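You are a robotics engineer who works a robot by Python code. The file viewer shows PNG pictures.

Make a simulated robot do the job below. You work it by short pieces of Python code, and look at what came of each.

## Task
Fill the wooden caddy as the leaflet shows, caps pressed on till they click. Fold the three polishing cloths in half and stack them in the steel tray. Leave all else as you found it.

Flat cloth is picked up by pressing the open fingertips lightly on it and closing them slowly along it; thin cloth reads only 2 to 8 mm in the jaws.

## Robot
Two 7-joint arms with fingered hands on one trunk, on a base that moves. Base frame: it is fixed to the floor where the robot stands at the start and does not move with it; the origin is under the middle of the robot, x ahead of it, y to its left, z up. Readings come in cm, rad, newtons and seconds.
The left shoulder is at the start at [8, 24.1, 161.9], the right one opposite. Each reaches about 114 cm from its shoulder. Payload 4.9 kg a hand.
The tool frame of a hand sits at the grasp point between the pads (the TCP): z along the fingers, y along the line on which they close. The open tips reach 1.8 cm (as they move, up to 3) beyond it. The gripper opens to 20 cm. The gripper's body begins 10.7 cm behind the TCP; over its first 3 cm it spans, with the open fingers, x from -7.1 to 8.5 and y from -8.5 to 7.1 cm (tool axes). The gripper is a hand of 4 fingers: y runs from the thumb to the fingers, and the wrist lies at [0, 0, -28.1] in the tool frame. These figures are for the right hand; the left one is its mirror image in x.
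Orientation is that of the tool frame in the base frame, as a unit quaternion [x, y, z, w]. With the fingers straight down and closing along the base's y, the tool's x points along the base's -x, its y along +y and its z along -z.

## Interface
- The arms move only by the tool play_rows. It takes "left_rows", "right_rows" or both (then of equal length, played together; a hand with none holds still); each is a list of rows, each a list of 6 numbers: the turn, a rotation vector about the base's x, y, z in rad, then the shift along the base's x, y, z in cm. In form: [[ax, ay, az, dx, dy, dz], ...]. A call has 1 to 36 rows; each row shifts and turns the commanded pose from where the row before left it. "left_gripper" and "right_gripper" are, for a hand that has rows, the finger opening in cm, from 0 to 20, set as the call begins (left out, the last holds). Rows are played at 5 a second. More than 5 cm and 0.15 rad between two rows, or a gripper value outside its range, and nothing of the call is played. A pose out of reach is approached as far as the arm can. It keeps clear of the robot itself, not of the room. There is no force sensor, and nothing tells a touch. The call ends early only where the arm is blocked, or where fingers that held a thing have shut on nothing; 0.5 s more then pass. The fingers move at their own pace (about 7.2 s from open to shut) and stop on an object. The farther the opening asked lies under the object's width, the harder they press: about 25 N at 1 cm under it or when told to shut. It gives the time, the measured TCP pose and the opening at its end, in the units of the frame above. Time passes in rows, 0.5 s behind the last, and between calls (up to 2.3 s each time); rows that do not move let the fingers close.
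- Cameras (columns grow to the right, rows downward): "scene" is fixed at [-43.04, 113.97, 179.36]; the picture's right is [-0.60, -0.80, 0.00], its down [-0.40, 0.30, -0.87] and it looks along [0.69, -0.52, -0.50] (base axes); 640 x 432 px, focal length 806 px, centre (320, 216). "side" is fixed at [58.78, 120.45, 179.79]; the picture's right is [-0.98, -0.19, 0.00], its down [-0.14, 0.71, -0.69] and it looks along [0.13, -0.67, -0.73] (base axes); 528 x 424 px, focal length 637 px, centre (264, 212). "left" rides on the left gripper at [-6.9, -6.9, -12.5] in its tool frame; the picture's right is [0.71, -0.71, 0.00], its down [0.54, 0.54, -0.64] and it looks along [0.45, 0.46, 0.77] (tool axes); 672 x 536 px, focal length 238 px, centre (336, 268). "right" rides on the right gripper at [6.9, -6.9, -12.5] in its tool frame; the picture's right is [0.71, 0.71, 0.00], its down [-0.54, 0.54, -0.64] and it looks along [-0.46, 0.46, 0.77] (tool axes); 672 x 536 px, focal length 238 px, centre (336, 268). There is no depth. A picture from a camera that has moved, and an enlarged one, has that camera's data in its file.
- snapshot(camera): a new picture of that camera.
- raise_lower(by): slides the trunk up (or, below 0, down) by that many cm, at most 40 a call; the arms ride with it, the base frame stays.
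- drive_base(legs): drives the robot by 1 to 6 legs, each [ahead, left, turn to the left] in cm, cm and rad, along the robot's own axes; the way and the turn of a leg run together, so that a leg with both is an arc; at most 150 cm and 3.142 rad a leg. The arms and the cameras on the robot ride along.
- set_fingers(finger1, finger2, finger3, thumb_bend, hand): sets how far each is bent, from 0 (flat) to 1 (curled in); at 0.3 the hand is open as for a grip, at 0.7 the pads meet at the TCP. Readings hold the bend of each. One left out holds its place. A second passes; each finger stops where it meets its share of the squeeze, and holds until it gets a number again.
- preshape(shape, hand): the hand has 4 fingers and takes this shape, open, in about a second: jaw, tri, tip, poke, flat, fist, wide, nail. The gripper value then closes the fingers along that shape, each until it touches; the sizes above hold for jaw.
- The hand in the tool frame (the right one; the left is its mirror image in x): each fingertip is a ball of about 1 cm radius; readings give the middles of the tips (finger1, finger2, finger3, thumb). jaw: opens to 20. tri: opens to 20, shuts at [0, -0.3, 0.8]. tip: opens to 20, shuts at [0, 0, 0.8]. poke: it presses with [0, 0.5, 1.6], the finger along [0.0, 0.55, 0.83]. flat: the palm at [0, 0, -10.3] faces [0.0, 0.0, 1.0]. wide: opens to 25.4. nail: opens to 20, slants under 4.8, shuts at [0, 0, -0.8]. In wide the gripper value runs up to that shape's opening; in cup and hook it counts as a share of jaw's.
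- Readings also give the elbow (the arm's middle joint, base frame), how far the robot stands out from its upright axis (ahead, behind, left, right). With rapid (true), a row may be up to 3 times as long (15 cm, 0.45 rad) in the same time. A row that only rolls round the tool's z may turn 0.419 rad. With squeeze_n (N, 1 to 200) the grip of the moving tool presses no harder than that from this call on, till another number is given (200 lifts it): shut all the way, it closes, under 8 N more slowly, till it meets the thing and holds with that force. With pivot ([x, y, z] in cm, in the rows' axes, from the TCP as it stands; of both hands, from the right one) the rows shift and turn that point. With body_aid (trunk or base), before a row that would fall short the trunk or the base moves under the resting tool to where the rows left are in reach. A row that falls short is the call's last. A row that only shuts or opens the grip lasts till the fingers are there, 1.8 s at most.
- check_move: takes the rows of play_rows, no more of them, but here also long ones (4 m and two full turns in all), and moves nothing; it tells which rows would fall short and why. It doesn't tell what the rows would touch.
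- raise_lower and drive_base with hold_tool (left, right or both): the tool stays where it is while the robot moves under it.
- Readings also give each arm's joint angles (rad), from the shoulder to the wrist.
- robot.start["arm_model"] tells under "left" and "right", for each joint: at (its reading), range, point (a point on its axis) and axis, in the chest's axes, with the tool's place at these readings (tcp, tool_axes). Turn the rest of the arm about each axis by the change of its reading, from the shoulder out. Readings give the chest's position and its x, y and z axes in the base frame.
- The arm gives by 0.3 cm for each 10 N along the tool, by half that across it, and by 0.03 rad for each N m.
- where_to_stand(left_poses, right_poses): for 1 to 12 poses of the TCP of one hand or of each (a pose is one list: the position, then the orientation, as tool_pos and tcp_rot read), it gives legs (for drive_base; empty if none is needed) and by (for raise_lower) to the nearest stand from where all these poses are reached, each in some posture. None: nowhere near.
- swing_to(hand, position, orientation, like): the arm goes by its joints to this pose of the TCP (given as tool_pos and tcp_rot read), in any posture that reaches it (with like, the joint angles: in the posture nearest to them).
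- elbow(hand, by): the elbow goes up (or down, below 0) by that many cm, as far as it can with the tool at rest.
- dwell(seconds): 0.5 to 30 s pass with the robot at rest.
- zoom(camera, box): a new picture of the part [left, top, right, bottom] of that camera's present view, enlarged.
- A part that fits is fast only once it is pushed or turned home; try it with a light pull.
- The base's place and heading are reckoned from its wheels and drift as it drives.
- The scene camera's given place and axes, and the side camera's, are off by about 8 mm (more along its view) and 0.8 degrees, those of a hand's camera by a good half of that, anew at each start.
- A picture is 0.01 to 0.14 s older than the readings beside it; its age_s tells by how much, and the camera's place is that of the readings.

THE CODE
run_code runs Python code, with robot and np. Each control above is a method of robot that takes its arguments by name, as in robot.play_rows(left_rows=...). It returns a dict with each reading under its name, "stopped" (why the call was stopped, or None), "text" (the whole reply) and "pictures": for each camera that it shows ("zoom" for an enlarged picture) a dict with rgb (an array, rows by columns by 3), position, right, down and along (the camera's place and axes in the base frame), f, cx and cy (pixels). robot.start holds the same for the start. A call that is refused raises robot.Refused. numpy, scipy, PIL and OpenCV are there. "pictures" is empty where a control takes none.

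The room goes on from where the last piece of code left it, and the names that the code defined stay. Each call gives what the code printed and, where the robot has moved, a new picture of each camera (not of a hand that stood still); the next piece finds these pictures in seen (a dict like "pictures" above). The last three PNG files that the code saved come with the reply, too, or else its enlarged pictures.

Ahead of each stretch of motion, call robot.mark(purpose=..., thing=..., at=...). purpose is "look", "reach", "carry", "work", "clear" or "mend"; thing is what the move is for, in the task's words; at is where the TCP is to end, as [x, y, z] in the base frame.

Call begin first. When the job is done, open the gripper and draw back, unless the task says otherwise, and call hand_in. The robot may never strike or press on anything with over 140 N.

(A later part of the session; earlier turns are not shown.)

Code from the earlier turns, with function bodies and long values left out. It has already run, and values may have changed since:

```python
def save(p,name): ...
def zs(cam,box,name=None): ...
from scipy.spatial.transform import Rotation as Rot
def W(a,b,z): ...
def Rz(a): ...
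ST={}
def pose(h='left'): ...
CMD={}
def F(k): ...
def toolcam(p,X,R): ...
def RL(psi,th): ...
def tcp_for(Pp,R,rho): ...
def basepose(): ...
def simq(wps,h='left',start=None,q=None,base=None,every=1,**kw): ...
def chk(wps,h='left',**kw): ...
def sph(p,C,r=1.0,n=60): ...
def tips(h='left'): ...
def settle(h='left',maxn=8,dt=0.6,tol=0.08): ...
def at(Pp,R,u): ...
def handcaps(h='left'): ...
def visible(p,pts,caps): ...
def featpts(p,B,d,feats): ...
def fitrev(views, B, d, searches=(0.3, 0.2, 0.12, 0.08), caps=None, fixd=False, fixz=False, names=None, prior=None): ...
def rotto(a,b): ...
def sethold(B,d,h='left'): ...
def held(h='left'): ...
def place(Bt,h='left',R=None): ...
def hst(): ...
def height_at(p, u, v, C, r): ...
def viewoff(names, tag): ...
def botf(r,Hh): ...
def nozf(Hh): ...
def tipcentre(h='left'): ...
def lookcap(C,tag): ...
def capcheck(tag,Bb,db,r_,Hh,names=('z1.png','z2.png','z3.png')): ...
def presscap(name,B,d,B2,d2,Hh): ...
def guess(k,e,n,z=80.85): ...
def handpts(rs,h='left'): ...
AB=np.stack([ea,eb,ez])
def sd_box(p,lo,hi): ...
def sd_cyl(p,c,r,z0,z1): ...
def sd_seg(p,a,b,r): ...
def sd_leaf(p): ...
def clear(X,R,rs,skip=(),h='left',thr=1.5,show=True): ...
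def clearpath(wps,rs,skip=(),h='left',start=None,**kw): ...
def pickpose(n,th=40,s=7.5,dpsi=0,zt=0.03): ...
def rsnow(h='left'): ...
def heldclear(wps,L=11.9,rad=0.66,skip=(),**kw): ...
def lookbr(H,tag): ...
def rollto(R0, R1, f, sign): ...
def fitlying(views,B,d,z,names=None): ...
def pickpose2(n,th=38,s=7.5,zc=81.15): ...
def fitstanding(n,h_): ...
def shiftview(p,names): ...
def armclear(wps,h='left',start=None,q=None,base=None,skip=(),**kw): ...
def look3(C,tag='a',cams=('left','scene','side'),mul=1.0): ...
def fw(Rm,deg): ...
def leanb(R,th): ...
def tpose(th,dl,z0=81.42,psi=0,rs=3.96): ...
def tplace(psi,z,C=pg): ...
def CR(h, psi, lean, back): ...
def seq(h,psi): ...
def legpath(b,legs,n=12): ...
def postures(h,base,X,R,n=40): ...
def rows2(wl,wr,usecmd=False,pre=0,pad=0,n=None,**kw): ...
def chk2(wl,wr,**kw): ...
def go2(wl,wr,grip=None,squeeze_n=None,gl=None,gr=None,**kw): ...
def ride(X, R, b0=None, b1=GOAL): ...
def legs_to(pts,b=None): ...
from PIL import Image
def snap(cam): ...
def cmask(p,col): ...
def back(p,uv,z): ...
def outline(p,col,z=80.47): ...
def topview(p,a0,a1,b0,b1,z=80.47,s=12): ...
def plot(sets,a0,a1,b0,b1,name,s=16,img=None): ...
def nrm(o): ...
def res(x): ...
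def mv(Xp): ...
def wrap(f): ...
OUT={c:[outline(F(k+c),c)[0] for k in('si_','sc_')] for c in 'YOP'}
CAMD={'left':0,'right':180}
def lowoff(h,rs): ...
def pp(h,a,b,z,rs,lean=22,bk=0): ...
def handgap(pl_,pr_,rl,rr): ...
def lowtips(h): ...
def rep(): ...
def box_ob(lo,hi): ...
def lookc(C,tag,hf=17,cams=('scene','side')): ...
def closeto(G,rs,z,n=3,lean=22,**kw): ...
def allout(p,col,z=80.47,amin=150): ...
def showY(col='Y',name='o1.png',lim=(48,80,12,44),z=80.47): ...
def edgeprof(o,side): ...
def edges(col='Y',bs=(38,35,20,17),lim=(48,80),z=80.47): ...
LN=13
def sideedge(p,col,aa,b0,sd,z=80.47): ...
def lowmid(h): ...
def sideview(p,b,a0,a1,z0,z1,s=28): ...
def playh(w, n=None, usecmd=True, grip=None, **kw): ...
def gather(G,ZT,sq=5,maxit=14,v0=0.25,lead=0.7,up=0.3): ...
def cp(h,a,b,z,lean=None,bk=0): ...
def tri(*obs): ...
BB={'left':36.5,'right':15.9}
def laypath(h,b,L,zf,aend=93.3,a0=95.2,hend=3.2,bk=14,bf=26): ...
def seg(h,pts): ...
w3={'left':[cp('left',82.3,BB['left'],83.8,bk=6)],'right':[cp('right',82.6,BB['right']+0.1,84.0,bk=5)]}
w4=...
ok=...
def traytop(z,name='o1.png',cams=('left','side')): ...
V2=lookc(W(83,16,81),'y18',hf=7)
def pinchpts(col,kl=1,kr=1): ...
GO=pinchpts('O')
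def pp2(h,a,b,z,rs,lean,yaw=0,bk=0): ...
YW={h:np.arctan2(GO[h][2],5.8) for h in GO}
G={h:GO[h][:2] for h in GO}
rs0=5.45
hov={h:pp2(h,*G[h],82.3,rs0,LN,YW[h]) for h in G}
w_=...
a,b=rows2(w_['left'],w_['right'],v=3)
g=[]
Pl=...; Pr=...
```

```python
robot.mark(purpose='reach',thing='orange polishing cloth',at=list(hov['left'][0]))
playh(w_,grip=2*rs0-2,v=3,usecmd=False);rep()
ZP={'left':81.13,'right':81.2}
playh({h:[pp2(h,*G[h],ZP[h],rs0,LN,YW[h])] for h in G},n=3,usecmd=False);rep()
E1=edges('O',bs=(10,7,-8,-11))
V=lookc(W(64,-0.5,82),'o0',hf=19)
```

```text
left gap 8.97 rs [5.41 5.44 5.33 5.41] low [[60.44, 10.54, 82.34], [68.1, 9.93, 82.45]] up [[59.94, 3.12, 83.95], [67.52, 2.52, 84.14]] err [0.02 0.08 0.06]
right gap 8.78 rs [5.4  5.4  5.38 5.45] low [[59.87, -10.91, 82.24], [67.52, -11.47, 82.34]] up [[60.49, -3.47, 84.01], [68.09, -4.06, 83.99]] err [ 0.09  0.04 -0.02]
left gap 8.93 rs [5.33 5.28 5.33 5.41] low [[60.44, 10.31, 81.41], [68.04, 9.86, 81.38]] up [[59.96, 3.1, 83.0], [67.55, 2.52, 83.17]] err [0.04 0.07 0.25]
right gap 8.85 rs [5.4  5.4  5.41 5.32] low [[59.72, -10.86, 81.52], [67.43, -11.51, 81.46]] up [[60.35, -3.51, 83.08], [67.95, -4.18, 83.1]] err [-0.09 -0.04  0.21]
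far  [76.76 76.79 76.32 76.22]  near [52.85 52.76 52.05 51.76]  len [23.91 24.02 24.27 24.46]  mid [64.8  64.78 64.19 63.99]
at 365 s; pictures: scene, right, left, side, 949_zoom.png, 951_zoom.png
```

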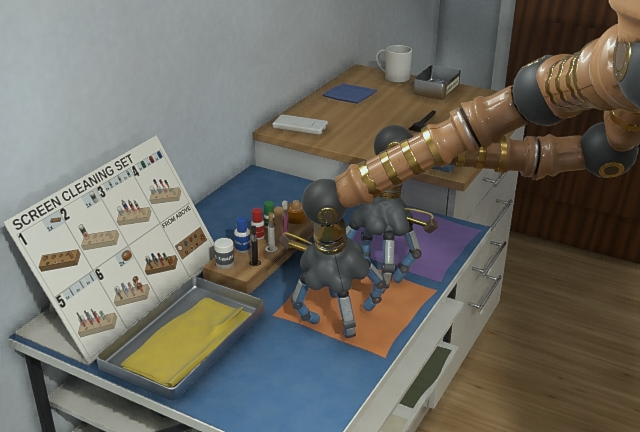

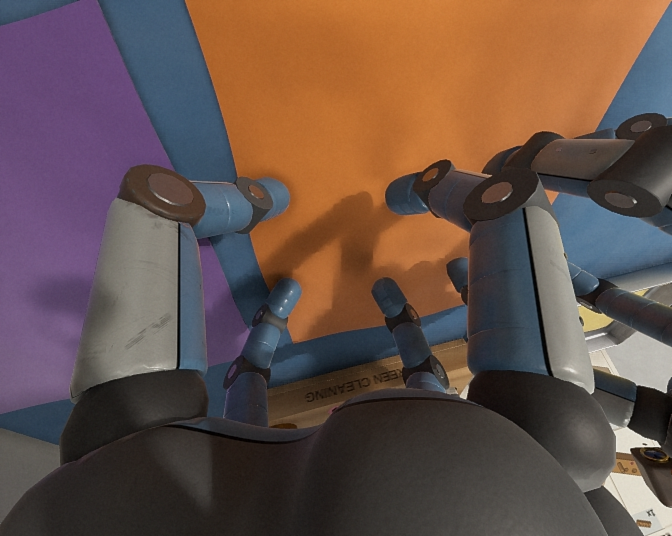

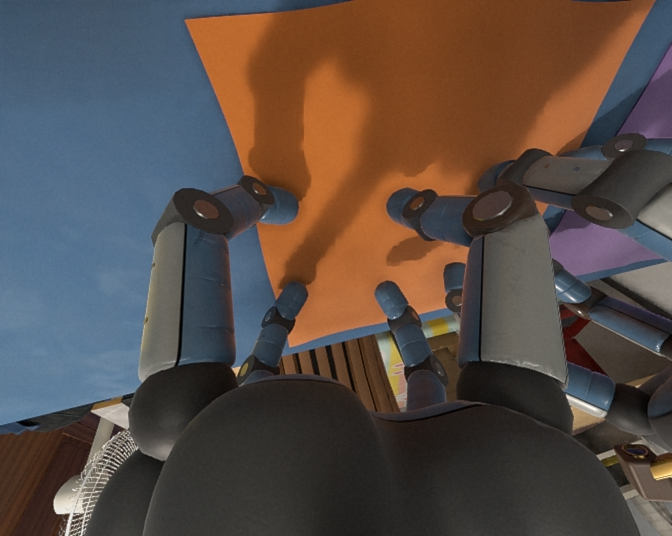

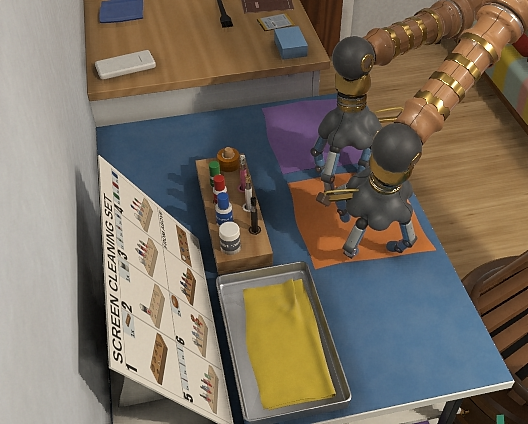

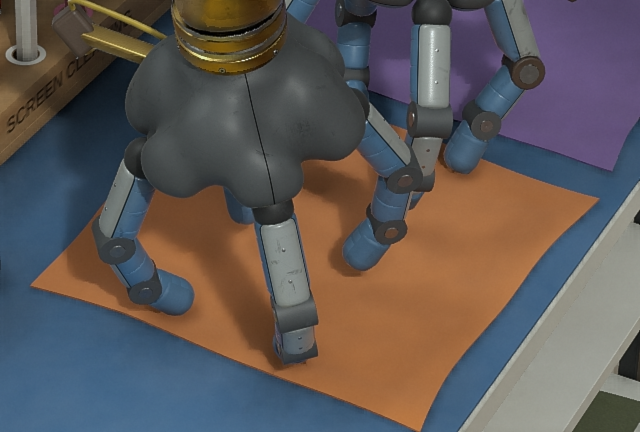

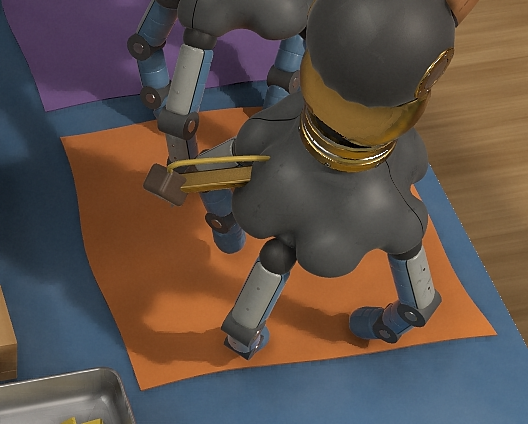

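```python
def gather(G,ZP,sq=6,maxit=22,v0=0.35,lead=0.7,up=0.3):
    Rr={h:CMD[h][1] for h in G};prev={h:None for h in G};done={h:0 for h in G};pg_={h:99 for h in G}
    for it in range(maxit):
        w={}
        for h in G:
            m=lowmid(h);u=np.array([m[0],m[1],0]);rr=np.linalg.norm(u);u/=rr
            v=v0 if prev[h] is None else float(np.clip(prev[h]-rr,0,0.9));prev[h]=rr
            lo=lowtips(h)[0];sp=np.linalg.norm(lo[0]-lo[1]);g=ST[h+'_finger_gap']
            pr_=m-u*min(lead*v,max(rr-1.0,0));dz=up if sp<2.45 else 0
            w[h]=CMD[h] if done[h] else (W(*G[h],ZP[h]+dz)-Rr[h]@pr_,Rr[h])
            if sp<2.45 and (g<0.45 or abs(g-pg_[h])<0.12): done[h]+=1
            pg_[h]=g
        if min(done.values())>=2: break
        playh({h:[w[h]] for h in G},n=1,grip=0,squeeze_n=sq)
        print(ST['time'],*[(ST[h+'_finger_gap'],lowtips(h)[0].round(2).tolist(),'tz %.2f e %.2f'%(lowmid(h)[2],(pose(h)[0]-CMD[h][0])[2])) for h in G])
robot.mark(purpose='work',thing='orange polishing cloth',at=list(pp('left',*G['left'],81.4,1.4,LN)[0]))
gather(G,ZP);rep();edges('O',bs=(10,7,-8,-11))
V=lookc(W(64,-0.5,82),'o1',hf=19);zs('right',[270,195,400,299]);
```

```text
365.9 (7.64, [[60.74, 10.33, 81.46], [68.01, 9.79, 81.44]], 'tz 0.77 e 0.22') (7.52, [[59.91, -11.01, 81.51], [67.01, -11.59, 81.52]], 'tz 0.79 e 0.28')
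366.6 (5.81, [[61.21, 10.28, 81.44], [67.52, 9.85, 81.37]], 'tz 0.79 e 0.26') (5.09, [[60.65, -10.53, 81.55], [65.95, -10.89, 81.52]], 'tz 0.88 e 0.24')
367.4 (3.8, [[61.72, 10.33, 81.37], [66.81, 9.82, 81.49]], 'tz 0.78 e 0.25') (2.58, [[61.82, -10.76, 81.46], [65.2, -10.85, 81.55]], 'tz 0.81 e 0.15')
368.2 (1.63, [[62.5, 10.08, 81.3], [66.1, 9.68, 81.43]], 'tz 0.86 e 0.23') (0.11, [[62.66, -10.98, 81.57], [64.6, -10.89, 81.5]], 'tz 0.90 e 0.38')
369.0 (0.0, [[62.8, 9.8, 81.42], [65.42, 9.57, 81.55]], 'tz 0.90 e 0.33') (0.0, [[62.76, -11.14, 81.68], [64.34, -11.03, 81.45]], 'tz 1.05 e 0.17')
369.8 (0.0, [[63.42, 9.82, 81.5], [65.22, 9.6, 81.49]], 'tz 1.25 e 0.65') (0.0, [[62.72, -11.15, 81.68], [64.3, -11.04, 81.45]], 'tz 1.05 e 0.17')
370.5 (0.0, [[63.37, 10.43, 81.53], [64.96, 10.11, 81.39]], 'tz 1.23 e 0.05') (0.0, [[62.7, -11.21, 81.66], [64.34, -11.0, 81.6]], 'tz 0.99 e 0.17')
left gap 0.0 rs [0.89 1.23 0.91 1.15] low [[63.37, 10.43, 81.53], [64.96, 10.11, 81.39]] up [[63.57, 9.02, 81.74], [65.0, 8.71, 81.76]] err [ 0.07 -0.04  0.05]
right gap 0.0 rs [1.17 1.02 0.88 1.2 ] low [[62.7, -11.21, 81.66], [64.34, -11.0, 81.6]] up [[62.69, -9.8, 81.68], [64.1, -9.5, 81.66]] err [-0.01 -0.06  0.17]
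far  [74.81 74.77 74.2  74.19]  near [53.76 54.14 54.09 53.96]  len [21.05 20.63 20.12 20.23]  mid [64.29 64.46 64.14 64.08]
at 371 s; pictures: scene, right, left, side, 963_zoom.png, 965_zoom.png, 966_zoom.png
```

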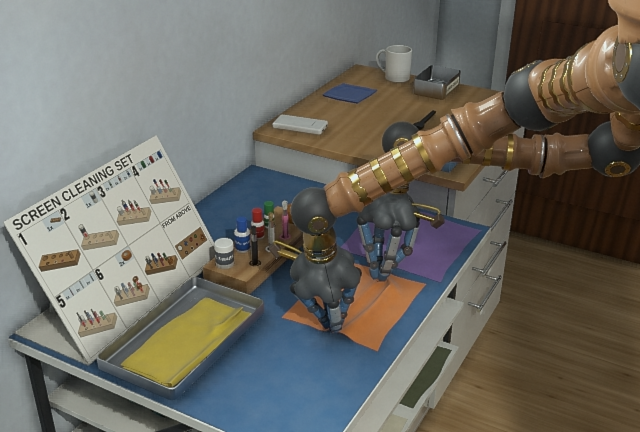

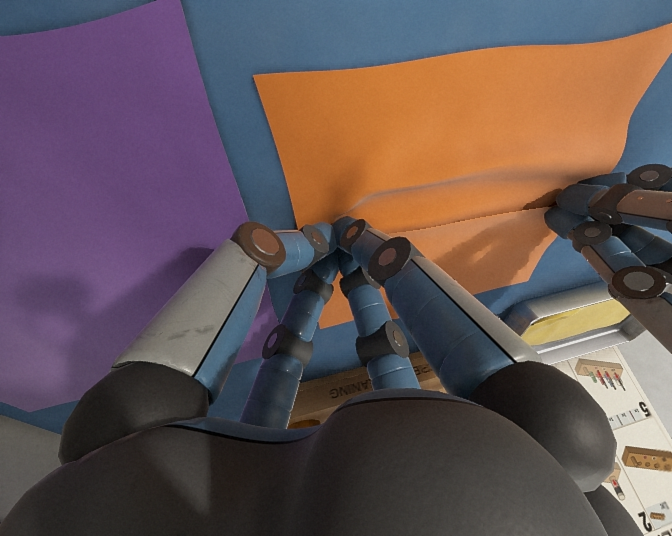

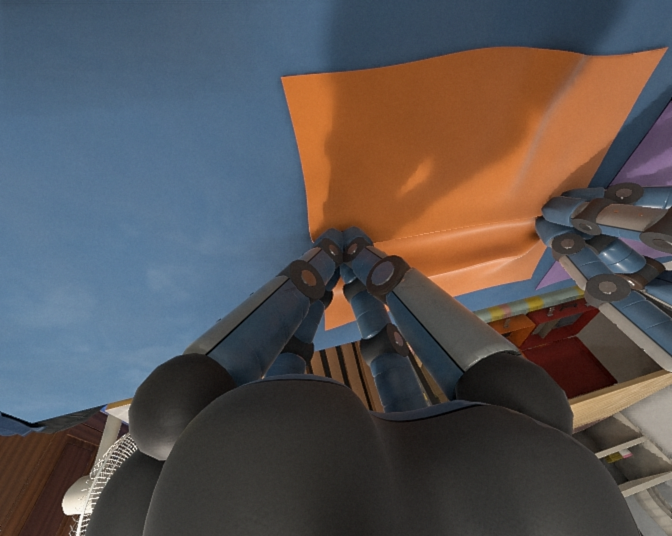

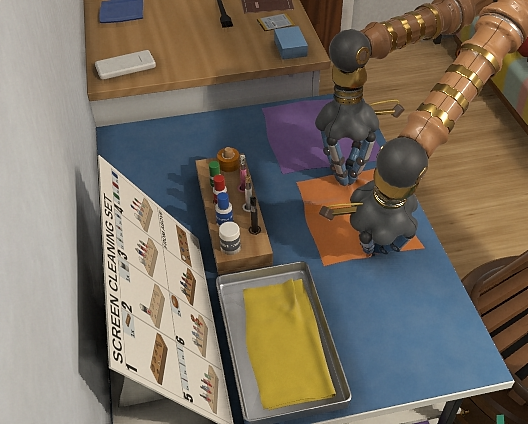

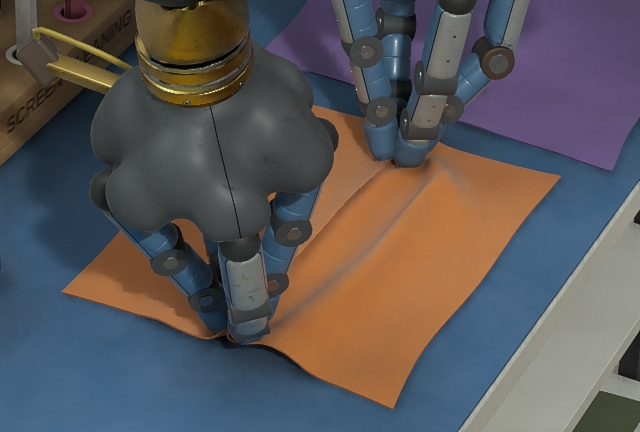

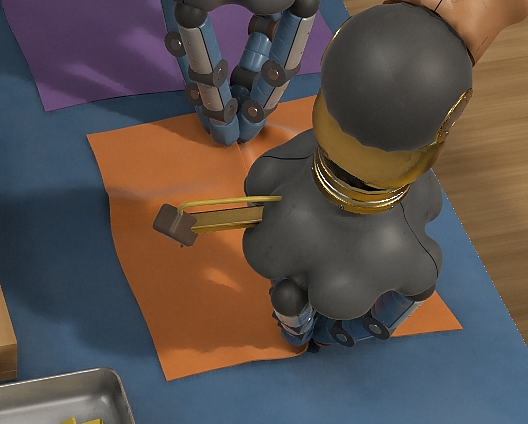

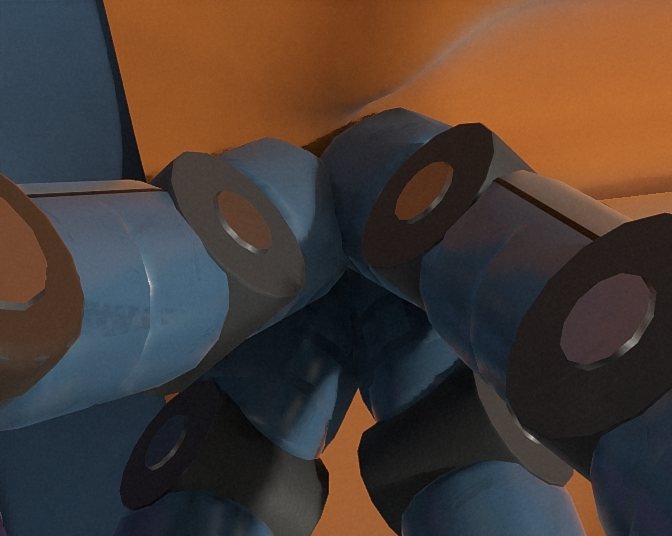

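```python
playh({h:[(CMD[h][0]+[0,0,3.0],None)] for h in G},v=0.8);rep()
V=lookc(W(64,-0.5,82),'o2',hf=19)
```

```text
left gap 0.0 rs [1.12 1.22 1.06 1.08] low [[63.55, 10.72, 84.53], [65.04, 10.42, 84.5]] up [[63.42, 9.02, 84.97], [64.93, 8.92, 84.88]] err [0.   0.03 0.01]
right gap 0.0 rs [1.18 1.16 1.02 1.02] low [[62.87, -11.16, 84.57], [64.41, -11.07, 84.41]] up [[62.8, -9.59, 84.63], [64.33, -9.55, 84.76]] err [-0.04 -0.03  0.  ]
at 373 s; pictures: scene, right, left, side, 970_zoom.png, 972_zoom.png
```

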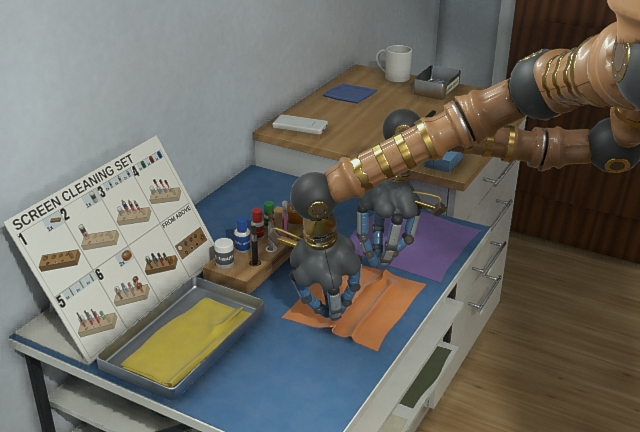

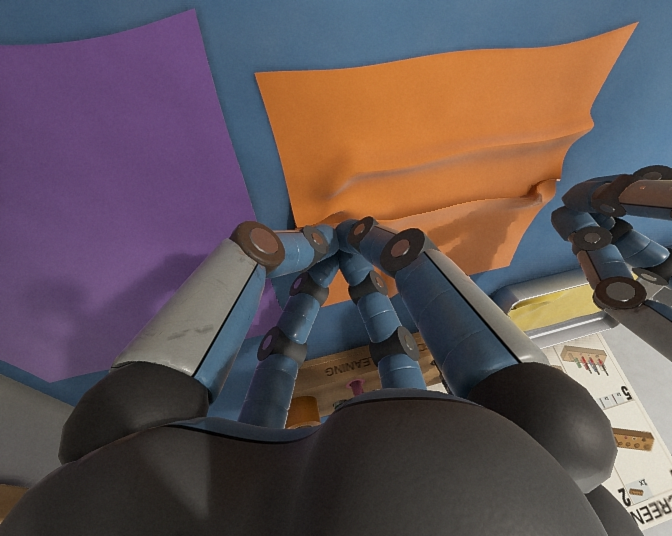

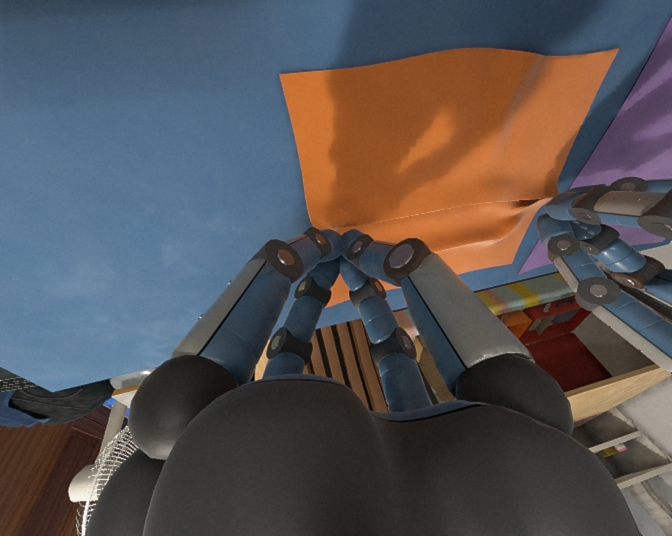

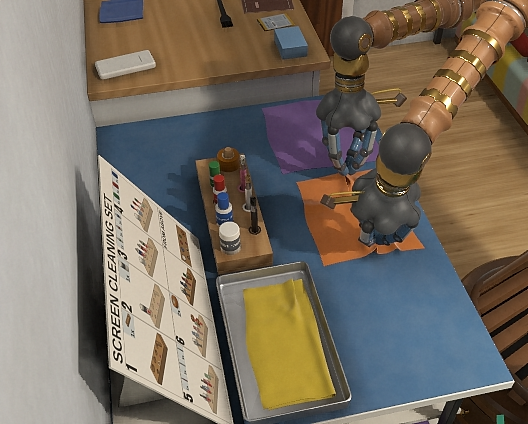

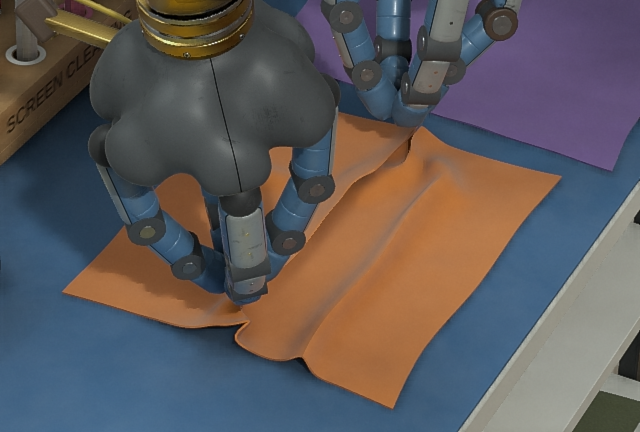

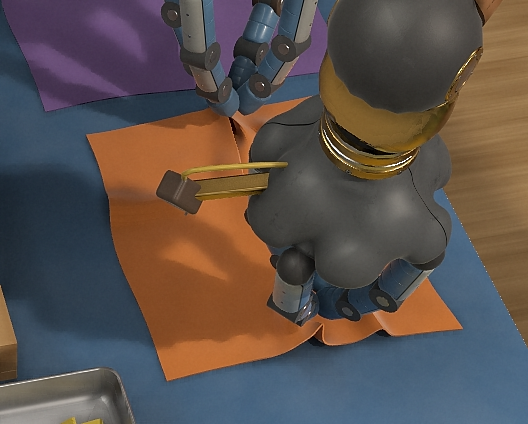

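```python
VL=lookc(W(64,12,81),'o3',hf=13);VR=lookc(W(64,-12,81),'o4',hf=13,cams=('scene','side','left'))
Image.fromarray(np.concatenate([sideview(p,12.1,52,77,79,85,s=32) for p in VL],0)).save('o1.png')
Image.fromarray(np.concatenate([sideview(p,-12.9,52,77,79,85,s=32) for p in VR],0)).save('o2.png')
ims=[plot([],51,78,-16,16,None,s=17,img=topview(p,51,78,-16,16,z=80.47,s=17)) for p in (snap('left'),snap('right'))]
Image.fromarray(np.concatenate(ims,1)).save('o3.png')
```

```text
at 373 s; pictures: o1.png, o2.png, o3.png
```

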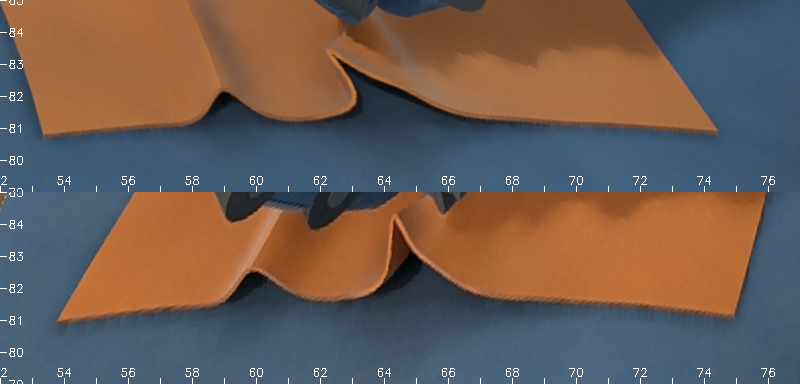

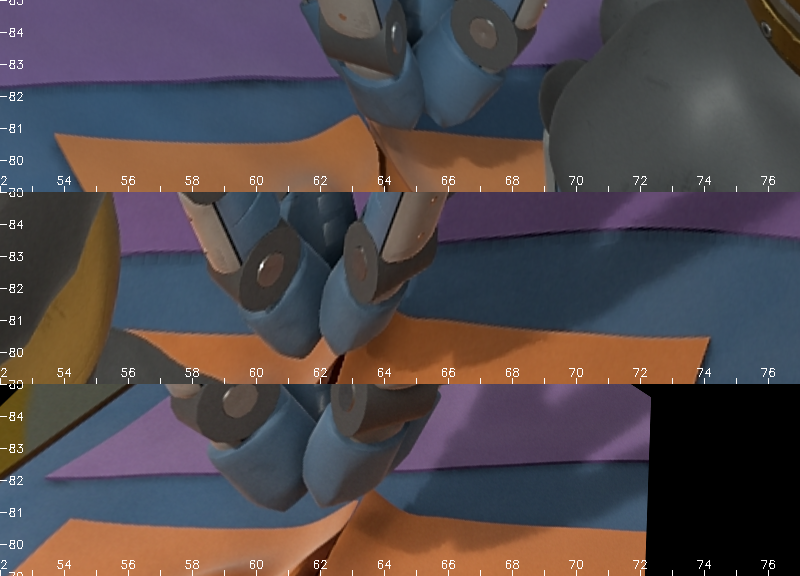

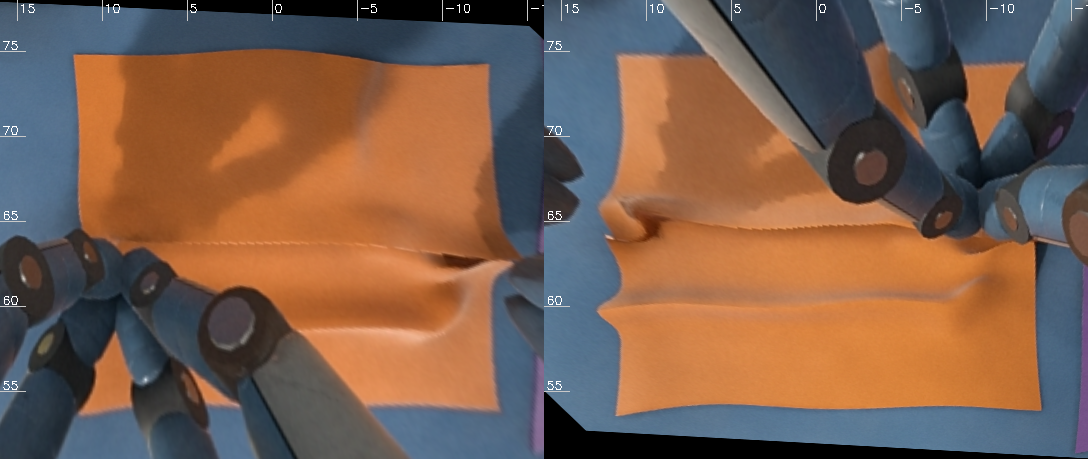

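```python
G={'left':(64.1,9.55),'right':(64.0,-11.0)};RS={'left':5.45,'right':4.9}
hov={h:pp2(h,*G[h],83.6,RS[h],LN) for h in G};print(handgap(hov['left'],hov['right'],RS['left'],RS['right']))
robot.mark(purpose='mend',thing='orange polishing cloth',at=list(hov['left'][0]))
playh({h:[hov[h]] for h in G},n=10,grip={h:2*RS[h]-2 for h in G},usecmd=False);rep()
if abs(ST['left_finger_gap']-8.9)<0.5:
    playh({h:[pp2(h,*G[h],ZP[h],RS[h],LN)] for h in G},n=4,usecmd=False);rep()
    E1=edges('O',bs=(9.5,7,-8,-11))
    V=lookc(W(64,-0.5,82),'o5',hf=19)
```

```text
1.6946379899716761
left gap 8.82 rs [5.4  5.42 5.53 5.56] low [[60.27, 9.49, 83.49], [67.92, 9.49, 83.51]] up [[60.12, 2.03, 85.22], [68.06, 1.95, 85.26]] err [ 0.01 -0.03 -0.08]
right gap 7.87 rs [4.93 4.86 4.9  4.94] low [[60.54, -11.03, 83.66], [67.52, -10.95, 83.56]] up [[60.55, -4.23, 85.26], [67.45, -4.25, 85.17]] err [0.03 0.01 0.  ]
left gap 8.82 rs [5.36 5.37 5.53 5.56] low [[60.16, 9.56, 81.54], [67.93, 9.51, 81.49]] up [[60.04, 2.16, 83.06], [67.98, 2.07, 83.08]] err [-0.06  0.11  0.27]
right gap 7.87 rs [4.93 4.86 4.89 4.77] low [[60.57, -10.95, 81.45], [67.5, -10.98, 81.41]] up [[60.52, -4.25, 83.02], [67.42, -4.36, 82.96]] err [-0.04 -0.05  0.21]
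far  [74.79 74.77 74.2  74.19]  near [53.59 53.95 54.08 53.93]  len [21.2  20.82 20.12 20.27]  mid [64.19 64.36 64.14 64.06]
at 377 s; pictures: scene, right, left, side, 991_zoom.png, 993_zoom.png
```

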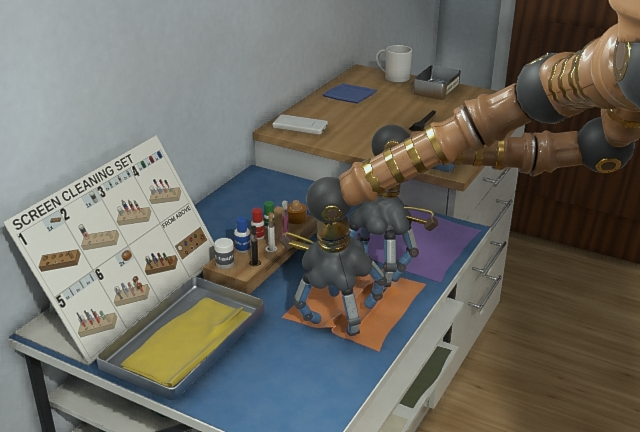

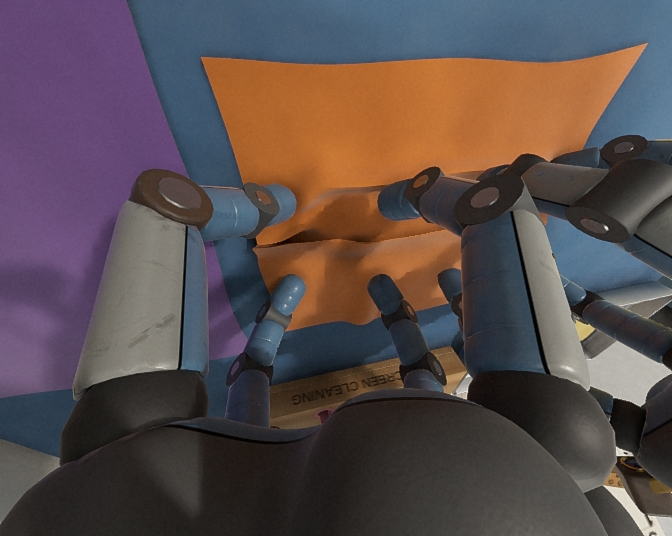

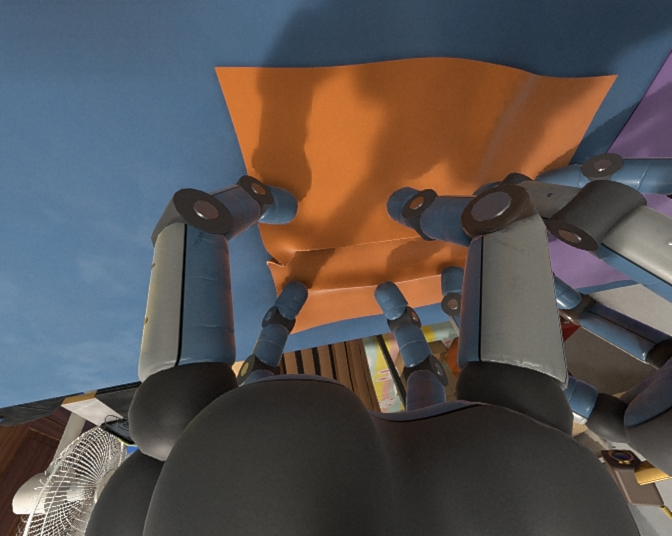

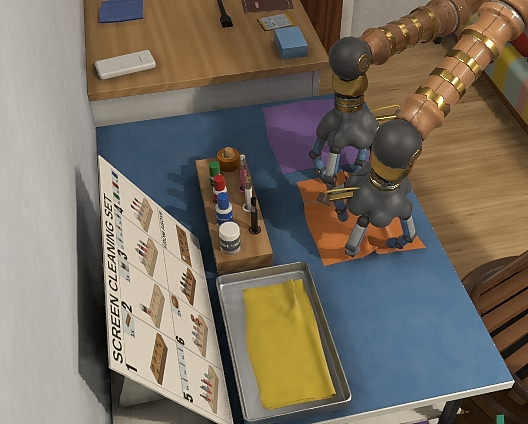

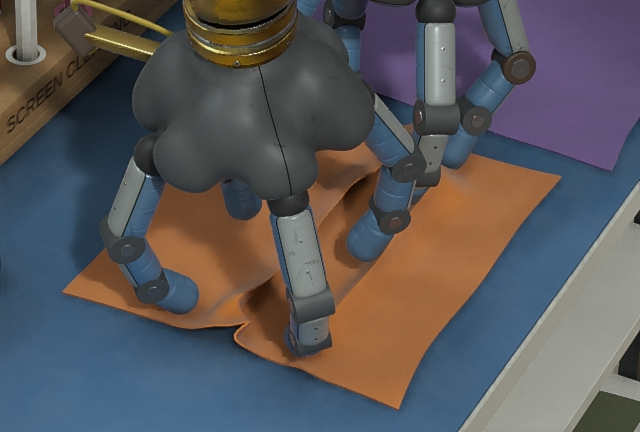

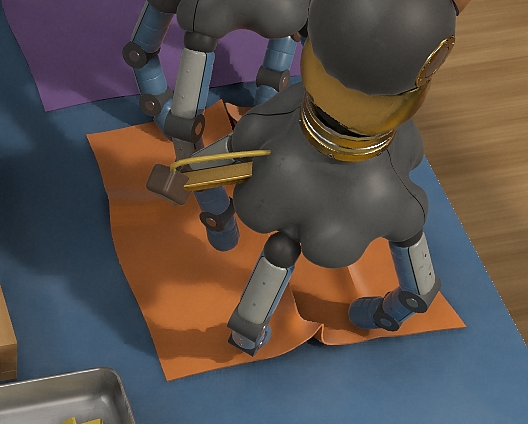

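```python
def gatherto(G,ZP,gap,sq=6,maxit=14,v0=0.35,lead=0.7):
    Rr={h:CMD[h][1] for h in G};prev={h:None for h in G};rmin=(gap/2+1)*0.7071
    for it in range(maxit):
        w={}
        for h in G:
            m=lowmid(h);u=np.array([m[0],m[1],0]);rr=np.linalg.norm(u);u/=rr
            v=v0 if prev[h] is None else float(np.clip(prev[h]-rr,0,0.9));prev[h]=rr
            w[h]=(W(*G[h],ZP[h])-Rr[h]@(m-u*min(lead*v,max(rr-rmin,0))),Rr[h])
        if all(ST[h+'_finger_gap']<gap+0.35 for h in G): break
        playh({h:[w[h]] for h in G},n=1,grip=gap,squeeze_n=sq)
        for h in G: CMD[h]=(CMD[h][0],Rr[h])
        print(ST['time'],*[(ST[h+'_finger_gap'],lowtips(h)[0].round(2).tolist(),'tz %.2f e %.2f'%(lowmid(h)[2],(pose(h)[0]-CMD[h][0])[2])) for h in G])
robot.mark(purpose='work',thing='orange polishing cloth',at=list(pp('left',*G['left'],81.4,1.4,LN)[0]))
gatherto(G,ZP,2.0);rep();edges('O',bs=(9.5,7,-8,-11))
V=lookc(W(64,-0.5,82),'o6',hf=19)
```

```text
377.9 (5.32, [[61.27, 9.13, 81.37], [67.23, 9.18, 81.42]], 'tz 0.90 e 0.24') (4.29, [[61.76, -10.28, 81.51], [66.4, -10.5, 81.47]], 'tz 0.83 e 0.12')
378.7 (2.28, [[62.69, 8.59, 81.68], [65.42, 8.69, 81.63]], 'tz 0.59 e 0.02') (2.32, [[62.75, -10.6, 81.55], [65.11, -10.34, 81.69]], 'tz 0.52 e -0.02')
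left gap 2.28 rs [1.99 1.91 1.68 1.75] low [[62.69, 8.59, 81.68], [65.42, 8.69, 81.63]] up [[62.86, 6.12, 82.22], [65.28, 6.06, 82.18]] err [-0.01 -0.08  0.02]
right gap 2.32 rs [1.35 1.35 1.51 1.76] low [[62.75, -10.6, 81.55], [65.11, -10.34, 81.69]] up [[63.03, -8.43, 82.15], [64.91, -8.42, 82.09]] err [ 0.02  0.01 -0.02]
far  [72.14 72.63 73.11 72.75]  near [55.91 55.85 55.88 56.16]  len [16.23 16.78 17.23 16.58]  mid [64.02 64.24 64.49 64.46]
at 379 s; pictures: scene, right, left, side, 1000_zoom.png, 1002_zoom.png
```

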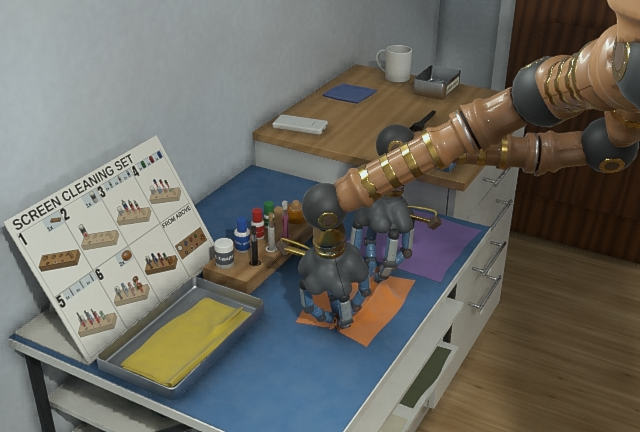

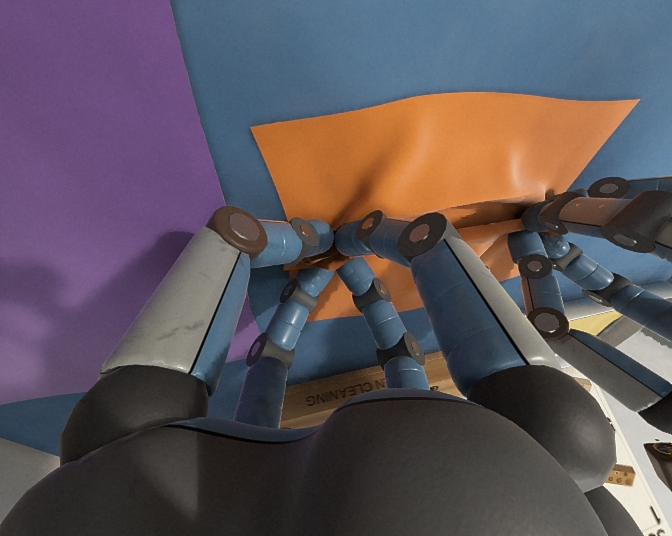

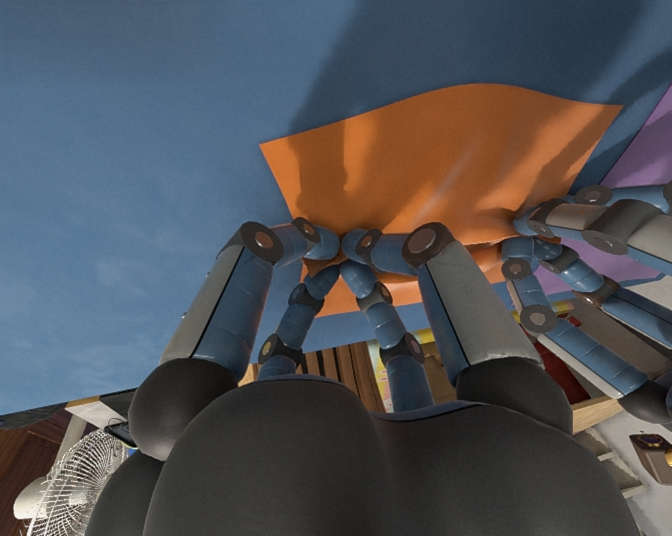

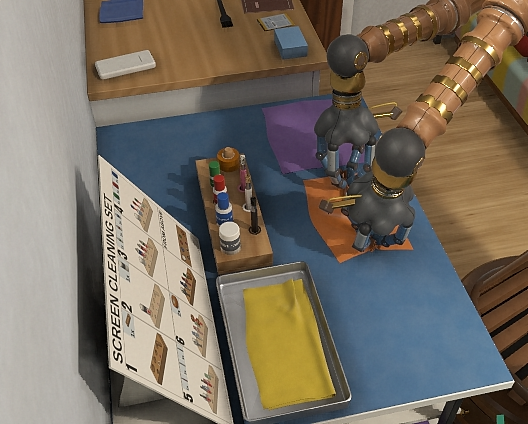

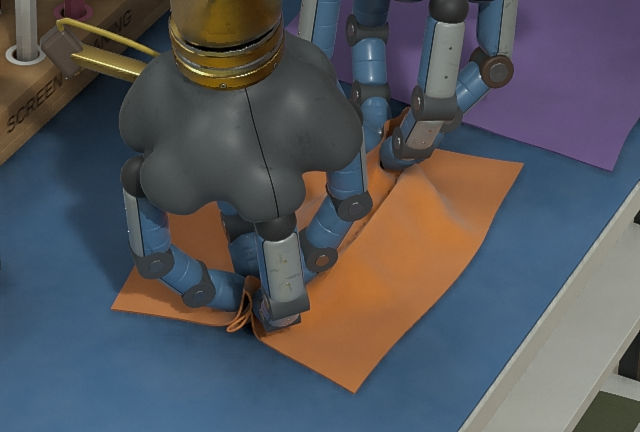

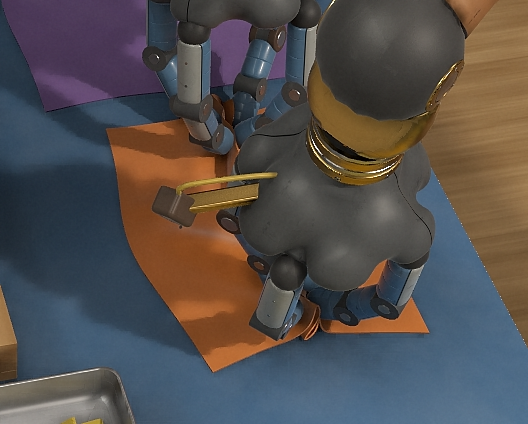

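```python
VL=lookc(W(64,11,81.5),'o7',hf=5);zs('right',[270,200,400,304]);
```

```text
at 380 s; pictures: 1005_zoom.png, 1007_zoom.png, 1008_zoom.png
```

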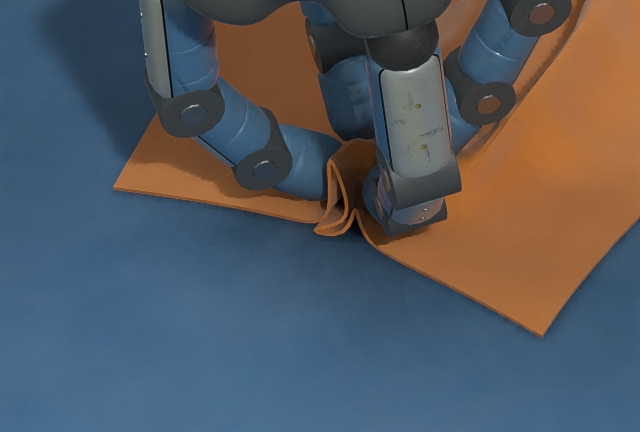

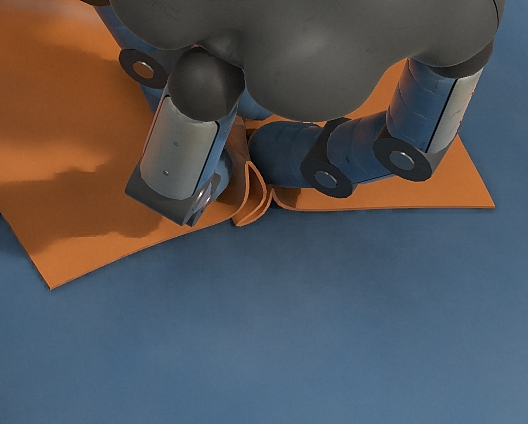

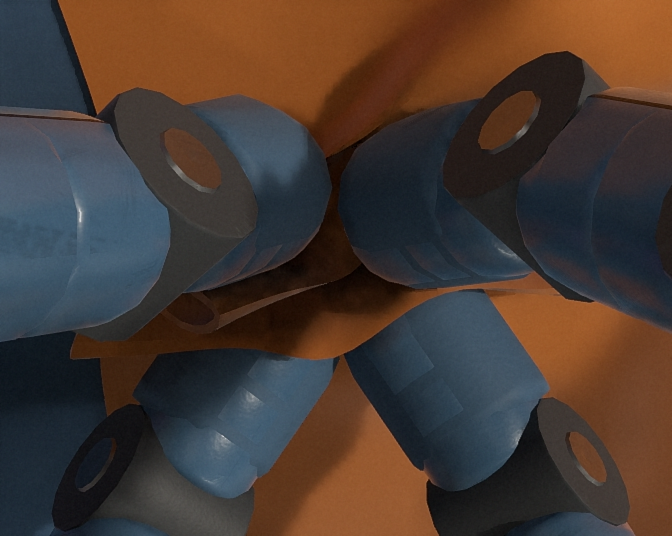

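```python
print('tall crest');tri((VL[0],333,160),(VL[1],252,162))
print('valley');tri((VL[0],316,233),(VL[1],237,224))
print('small crest');tri((VL[0],356,212),(VL[1],274,188))
print('far foot');tri((VL[0],318,221),(VL[1],226,220))
print('near foot');tri((VL[0],375,245),(VL[1],290,209))
print('corners');tri((VL[0],115,188),(VL[1],51,289));tri((VL[0],542,335),(VL[1],494,207))
VR=lookc(W(64,-12,82),'o8',hf=5,cams=('scene','side','left'))
```

```text
tall crest
[64.27  9.91 83.16] res [0.02, 0.02]
valley
[64.62 10.3  80.37] res [0.04, 0.04]
small crest
[63.32  9.96 81.51] res [0.05, 0.05]
far foot
[64.85  9.88 80.35] res [0.09, 0.09]
near foot
[62.63 10.01 80.38] res [0.02, 0.02]
corners
[71.55 11.53 80.38] res [0.01, 0.01]
[55.86 11.48 80.4 ] res [0.02, 0.02]
at 380 s; pictures: 1010_zoom.png, 1012_zoom.png, 1014_zoom.png
```

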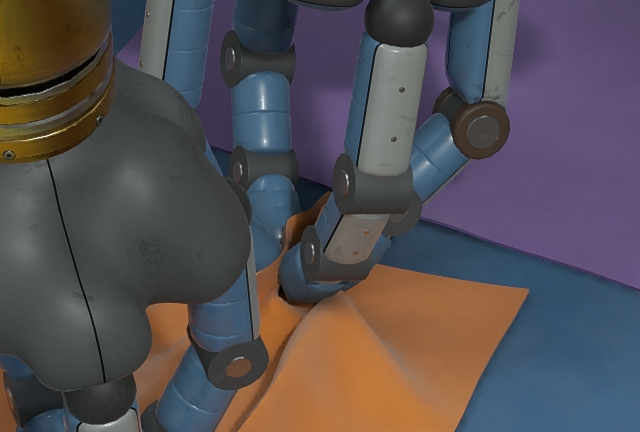

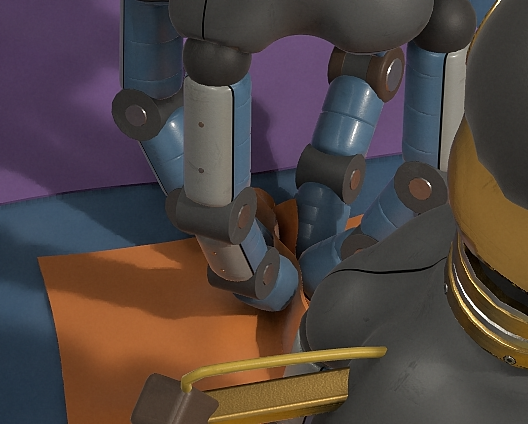

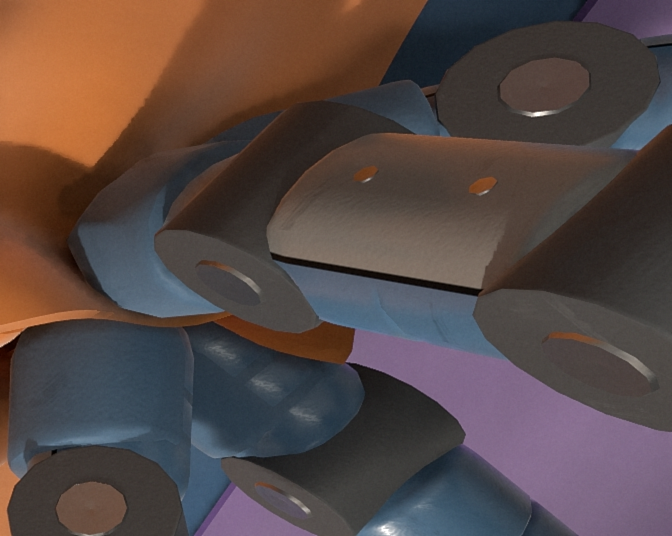

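```python
for i in range(4):
    g0=[ST[h+'_finger_gap'] for h in G]
    playh({h:[(CMD[h][0]+[0,0,0.15 if i==0 else 0],None)] for h in G},n=2,grip=0,squeeze_n=7.5);rep()
    if max(abs(ST[h+'_finger_gap']-g) for h,g in zip(G,g0))<0.15: break
zs('left',[270,200,400,304],'o1.png');zs('right',[270,200,400,304],'o2.png');
```

```text
left gap 1.75 rs [1.39 1.27 1.19 1.33] low [[63.08, 8.18, 82.05], [65.08, 8.26, 82.03]] up [[63.13, 6.66, 82.56], [64.99, 6.44, 82.39]] err [-0.02 -0.02  0.06]
right gap 1.79 rs [1.33 1.37 1.56 1.62] low [[62.85, -10.51, 81.52], [65.13, -10.44, 81.77]] up [[62.99, -8.54, 82.16], [64.96, -8.48, 82.16]] err [ 0.02 -0.06  0.01]
left gap 1.67 rs [1.39 1.27 1.26 1.33] low [[63.09, 8.19, 82.05], [65.09, 8.27, 82.03]] up [[63.05, 6.63, 82.48], [65.0, 6.45, 82.39]] err [-0.02 -0.01  0.06]
right gap 1.63 rs [1.37 1.39 1.56 1.62] low [[62.86, -10.5, 81.52], [65.15, -10.43, 81.77]] up [[62.94, -8.53, 82.15], [65.03, -8.53, 82.23]] err [ 0.04 -0.06  0.01]
left gap 1.67 rs [1.39 1.27 1.26 1.33] low [[63.08, 8.18, 82.05], [65.08, 8.26, 82.03]] up [[63.05, 6.62, 82.48], [64.99, 6.44, 82.39]] err [-0.02 -0.02  0.06]
right gap 1.63 rs [1.2  1.39 1.56 1.62] low [[62.85, -10.5, 81.52], [65.14, -10.43, 81.77]] up [[63.03, -8.68, 82.11], [65.03, -8.52, 82.23]] err [ 0.03 -0.05  0.01]
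at 383 s; pictures: scene, right, left, side, o1.png, o2.png
```

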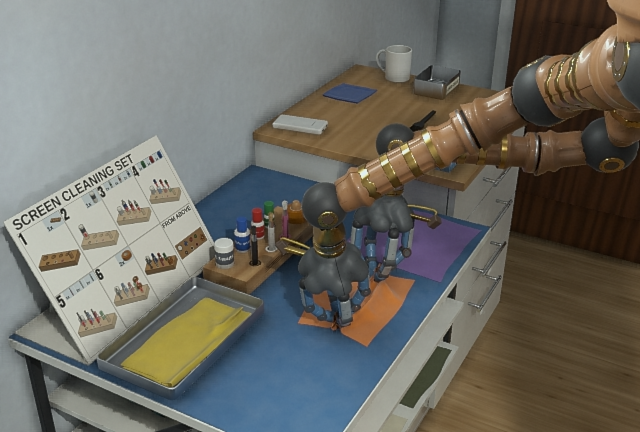

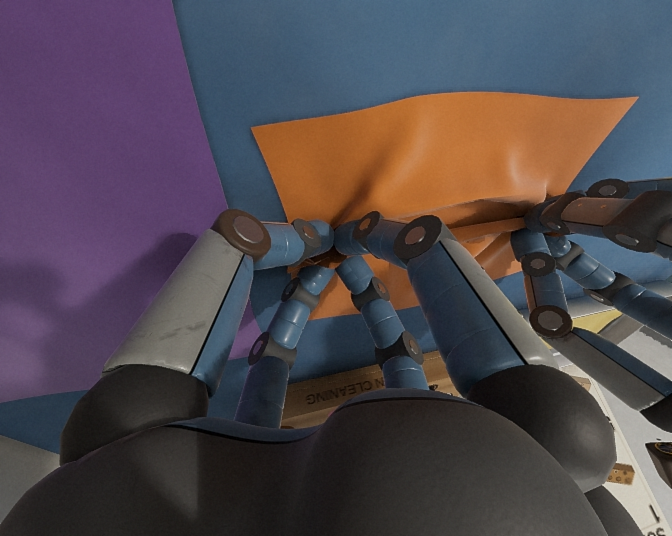

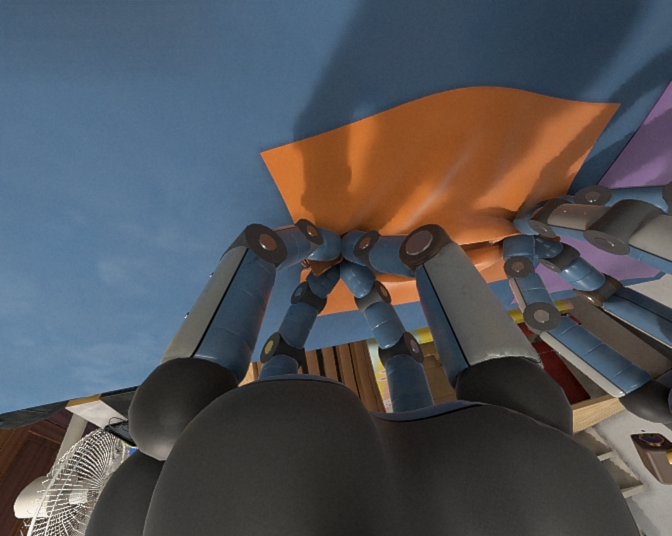

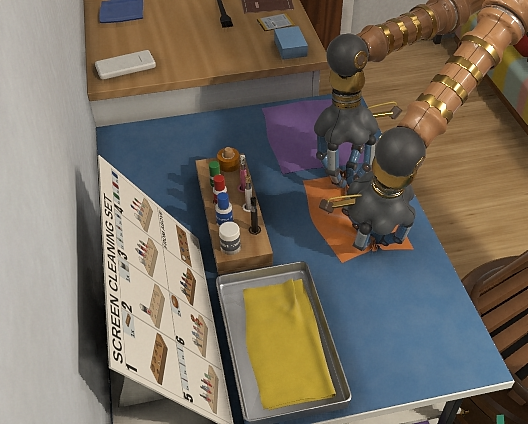

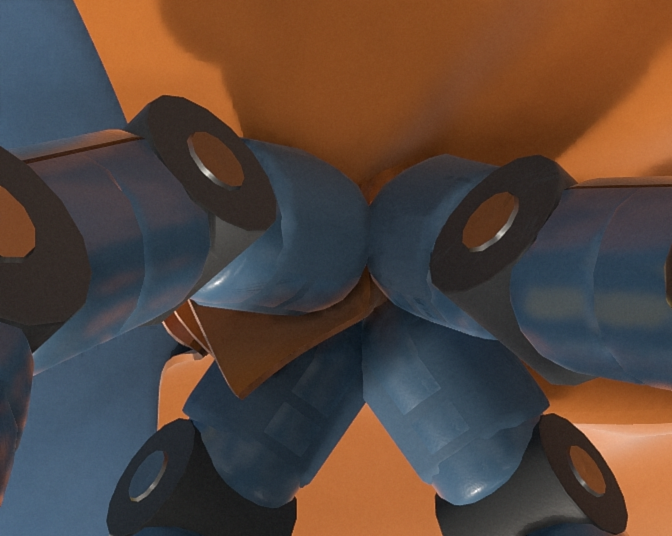

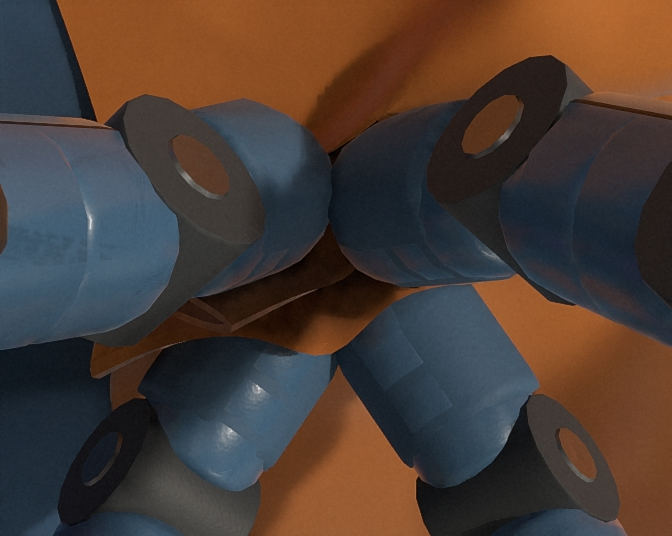

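```python
LM={h:lowmid(h) for h in G}
w_={'left':[cp('left',64.1,8.6,83.5),cp('left',65,9.4,88.5),cp('left',67,11.5,95.5)],'right':[cp('right',64,-10.8,83.1),cp('right',65,-11.0,88.1),cp('right',67,-9.1,95.1)]}
robot.mark(purpose='work',thing='orange polishing cloth',at=list(w_['left'][-1][0]))
playh(w_,v=1.3,blend=1.5);rep()
V=lookc(W(67,1,88),'o9',hf=19)
```

```text
left gap 1.63 rs [1.29 1.27 1.   1.23] low [[65.97, 11.2, 95.54], [67.92, 11.17, 95.56]] up [[66.28, 9.65, 96.0], [67.82, 9.55, 95.89]] err [-0.04 -0.26  0.04]
right gap 1.52 rs [1.2  1.4  1.42 1.52] low [[65.88, -8.97, 95.08], [68.07, -8.82, 95.18]] up [[66.03, -7.23, 95.57], [67.97, -7.0, 95.61]] err [-0.01  0.08  0.01]
at 386 s; pictures: scene, right, left, side, 1023_zoom.png, 1025_zoom.png
```

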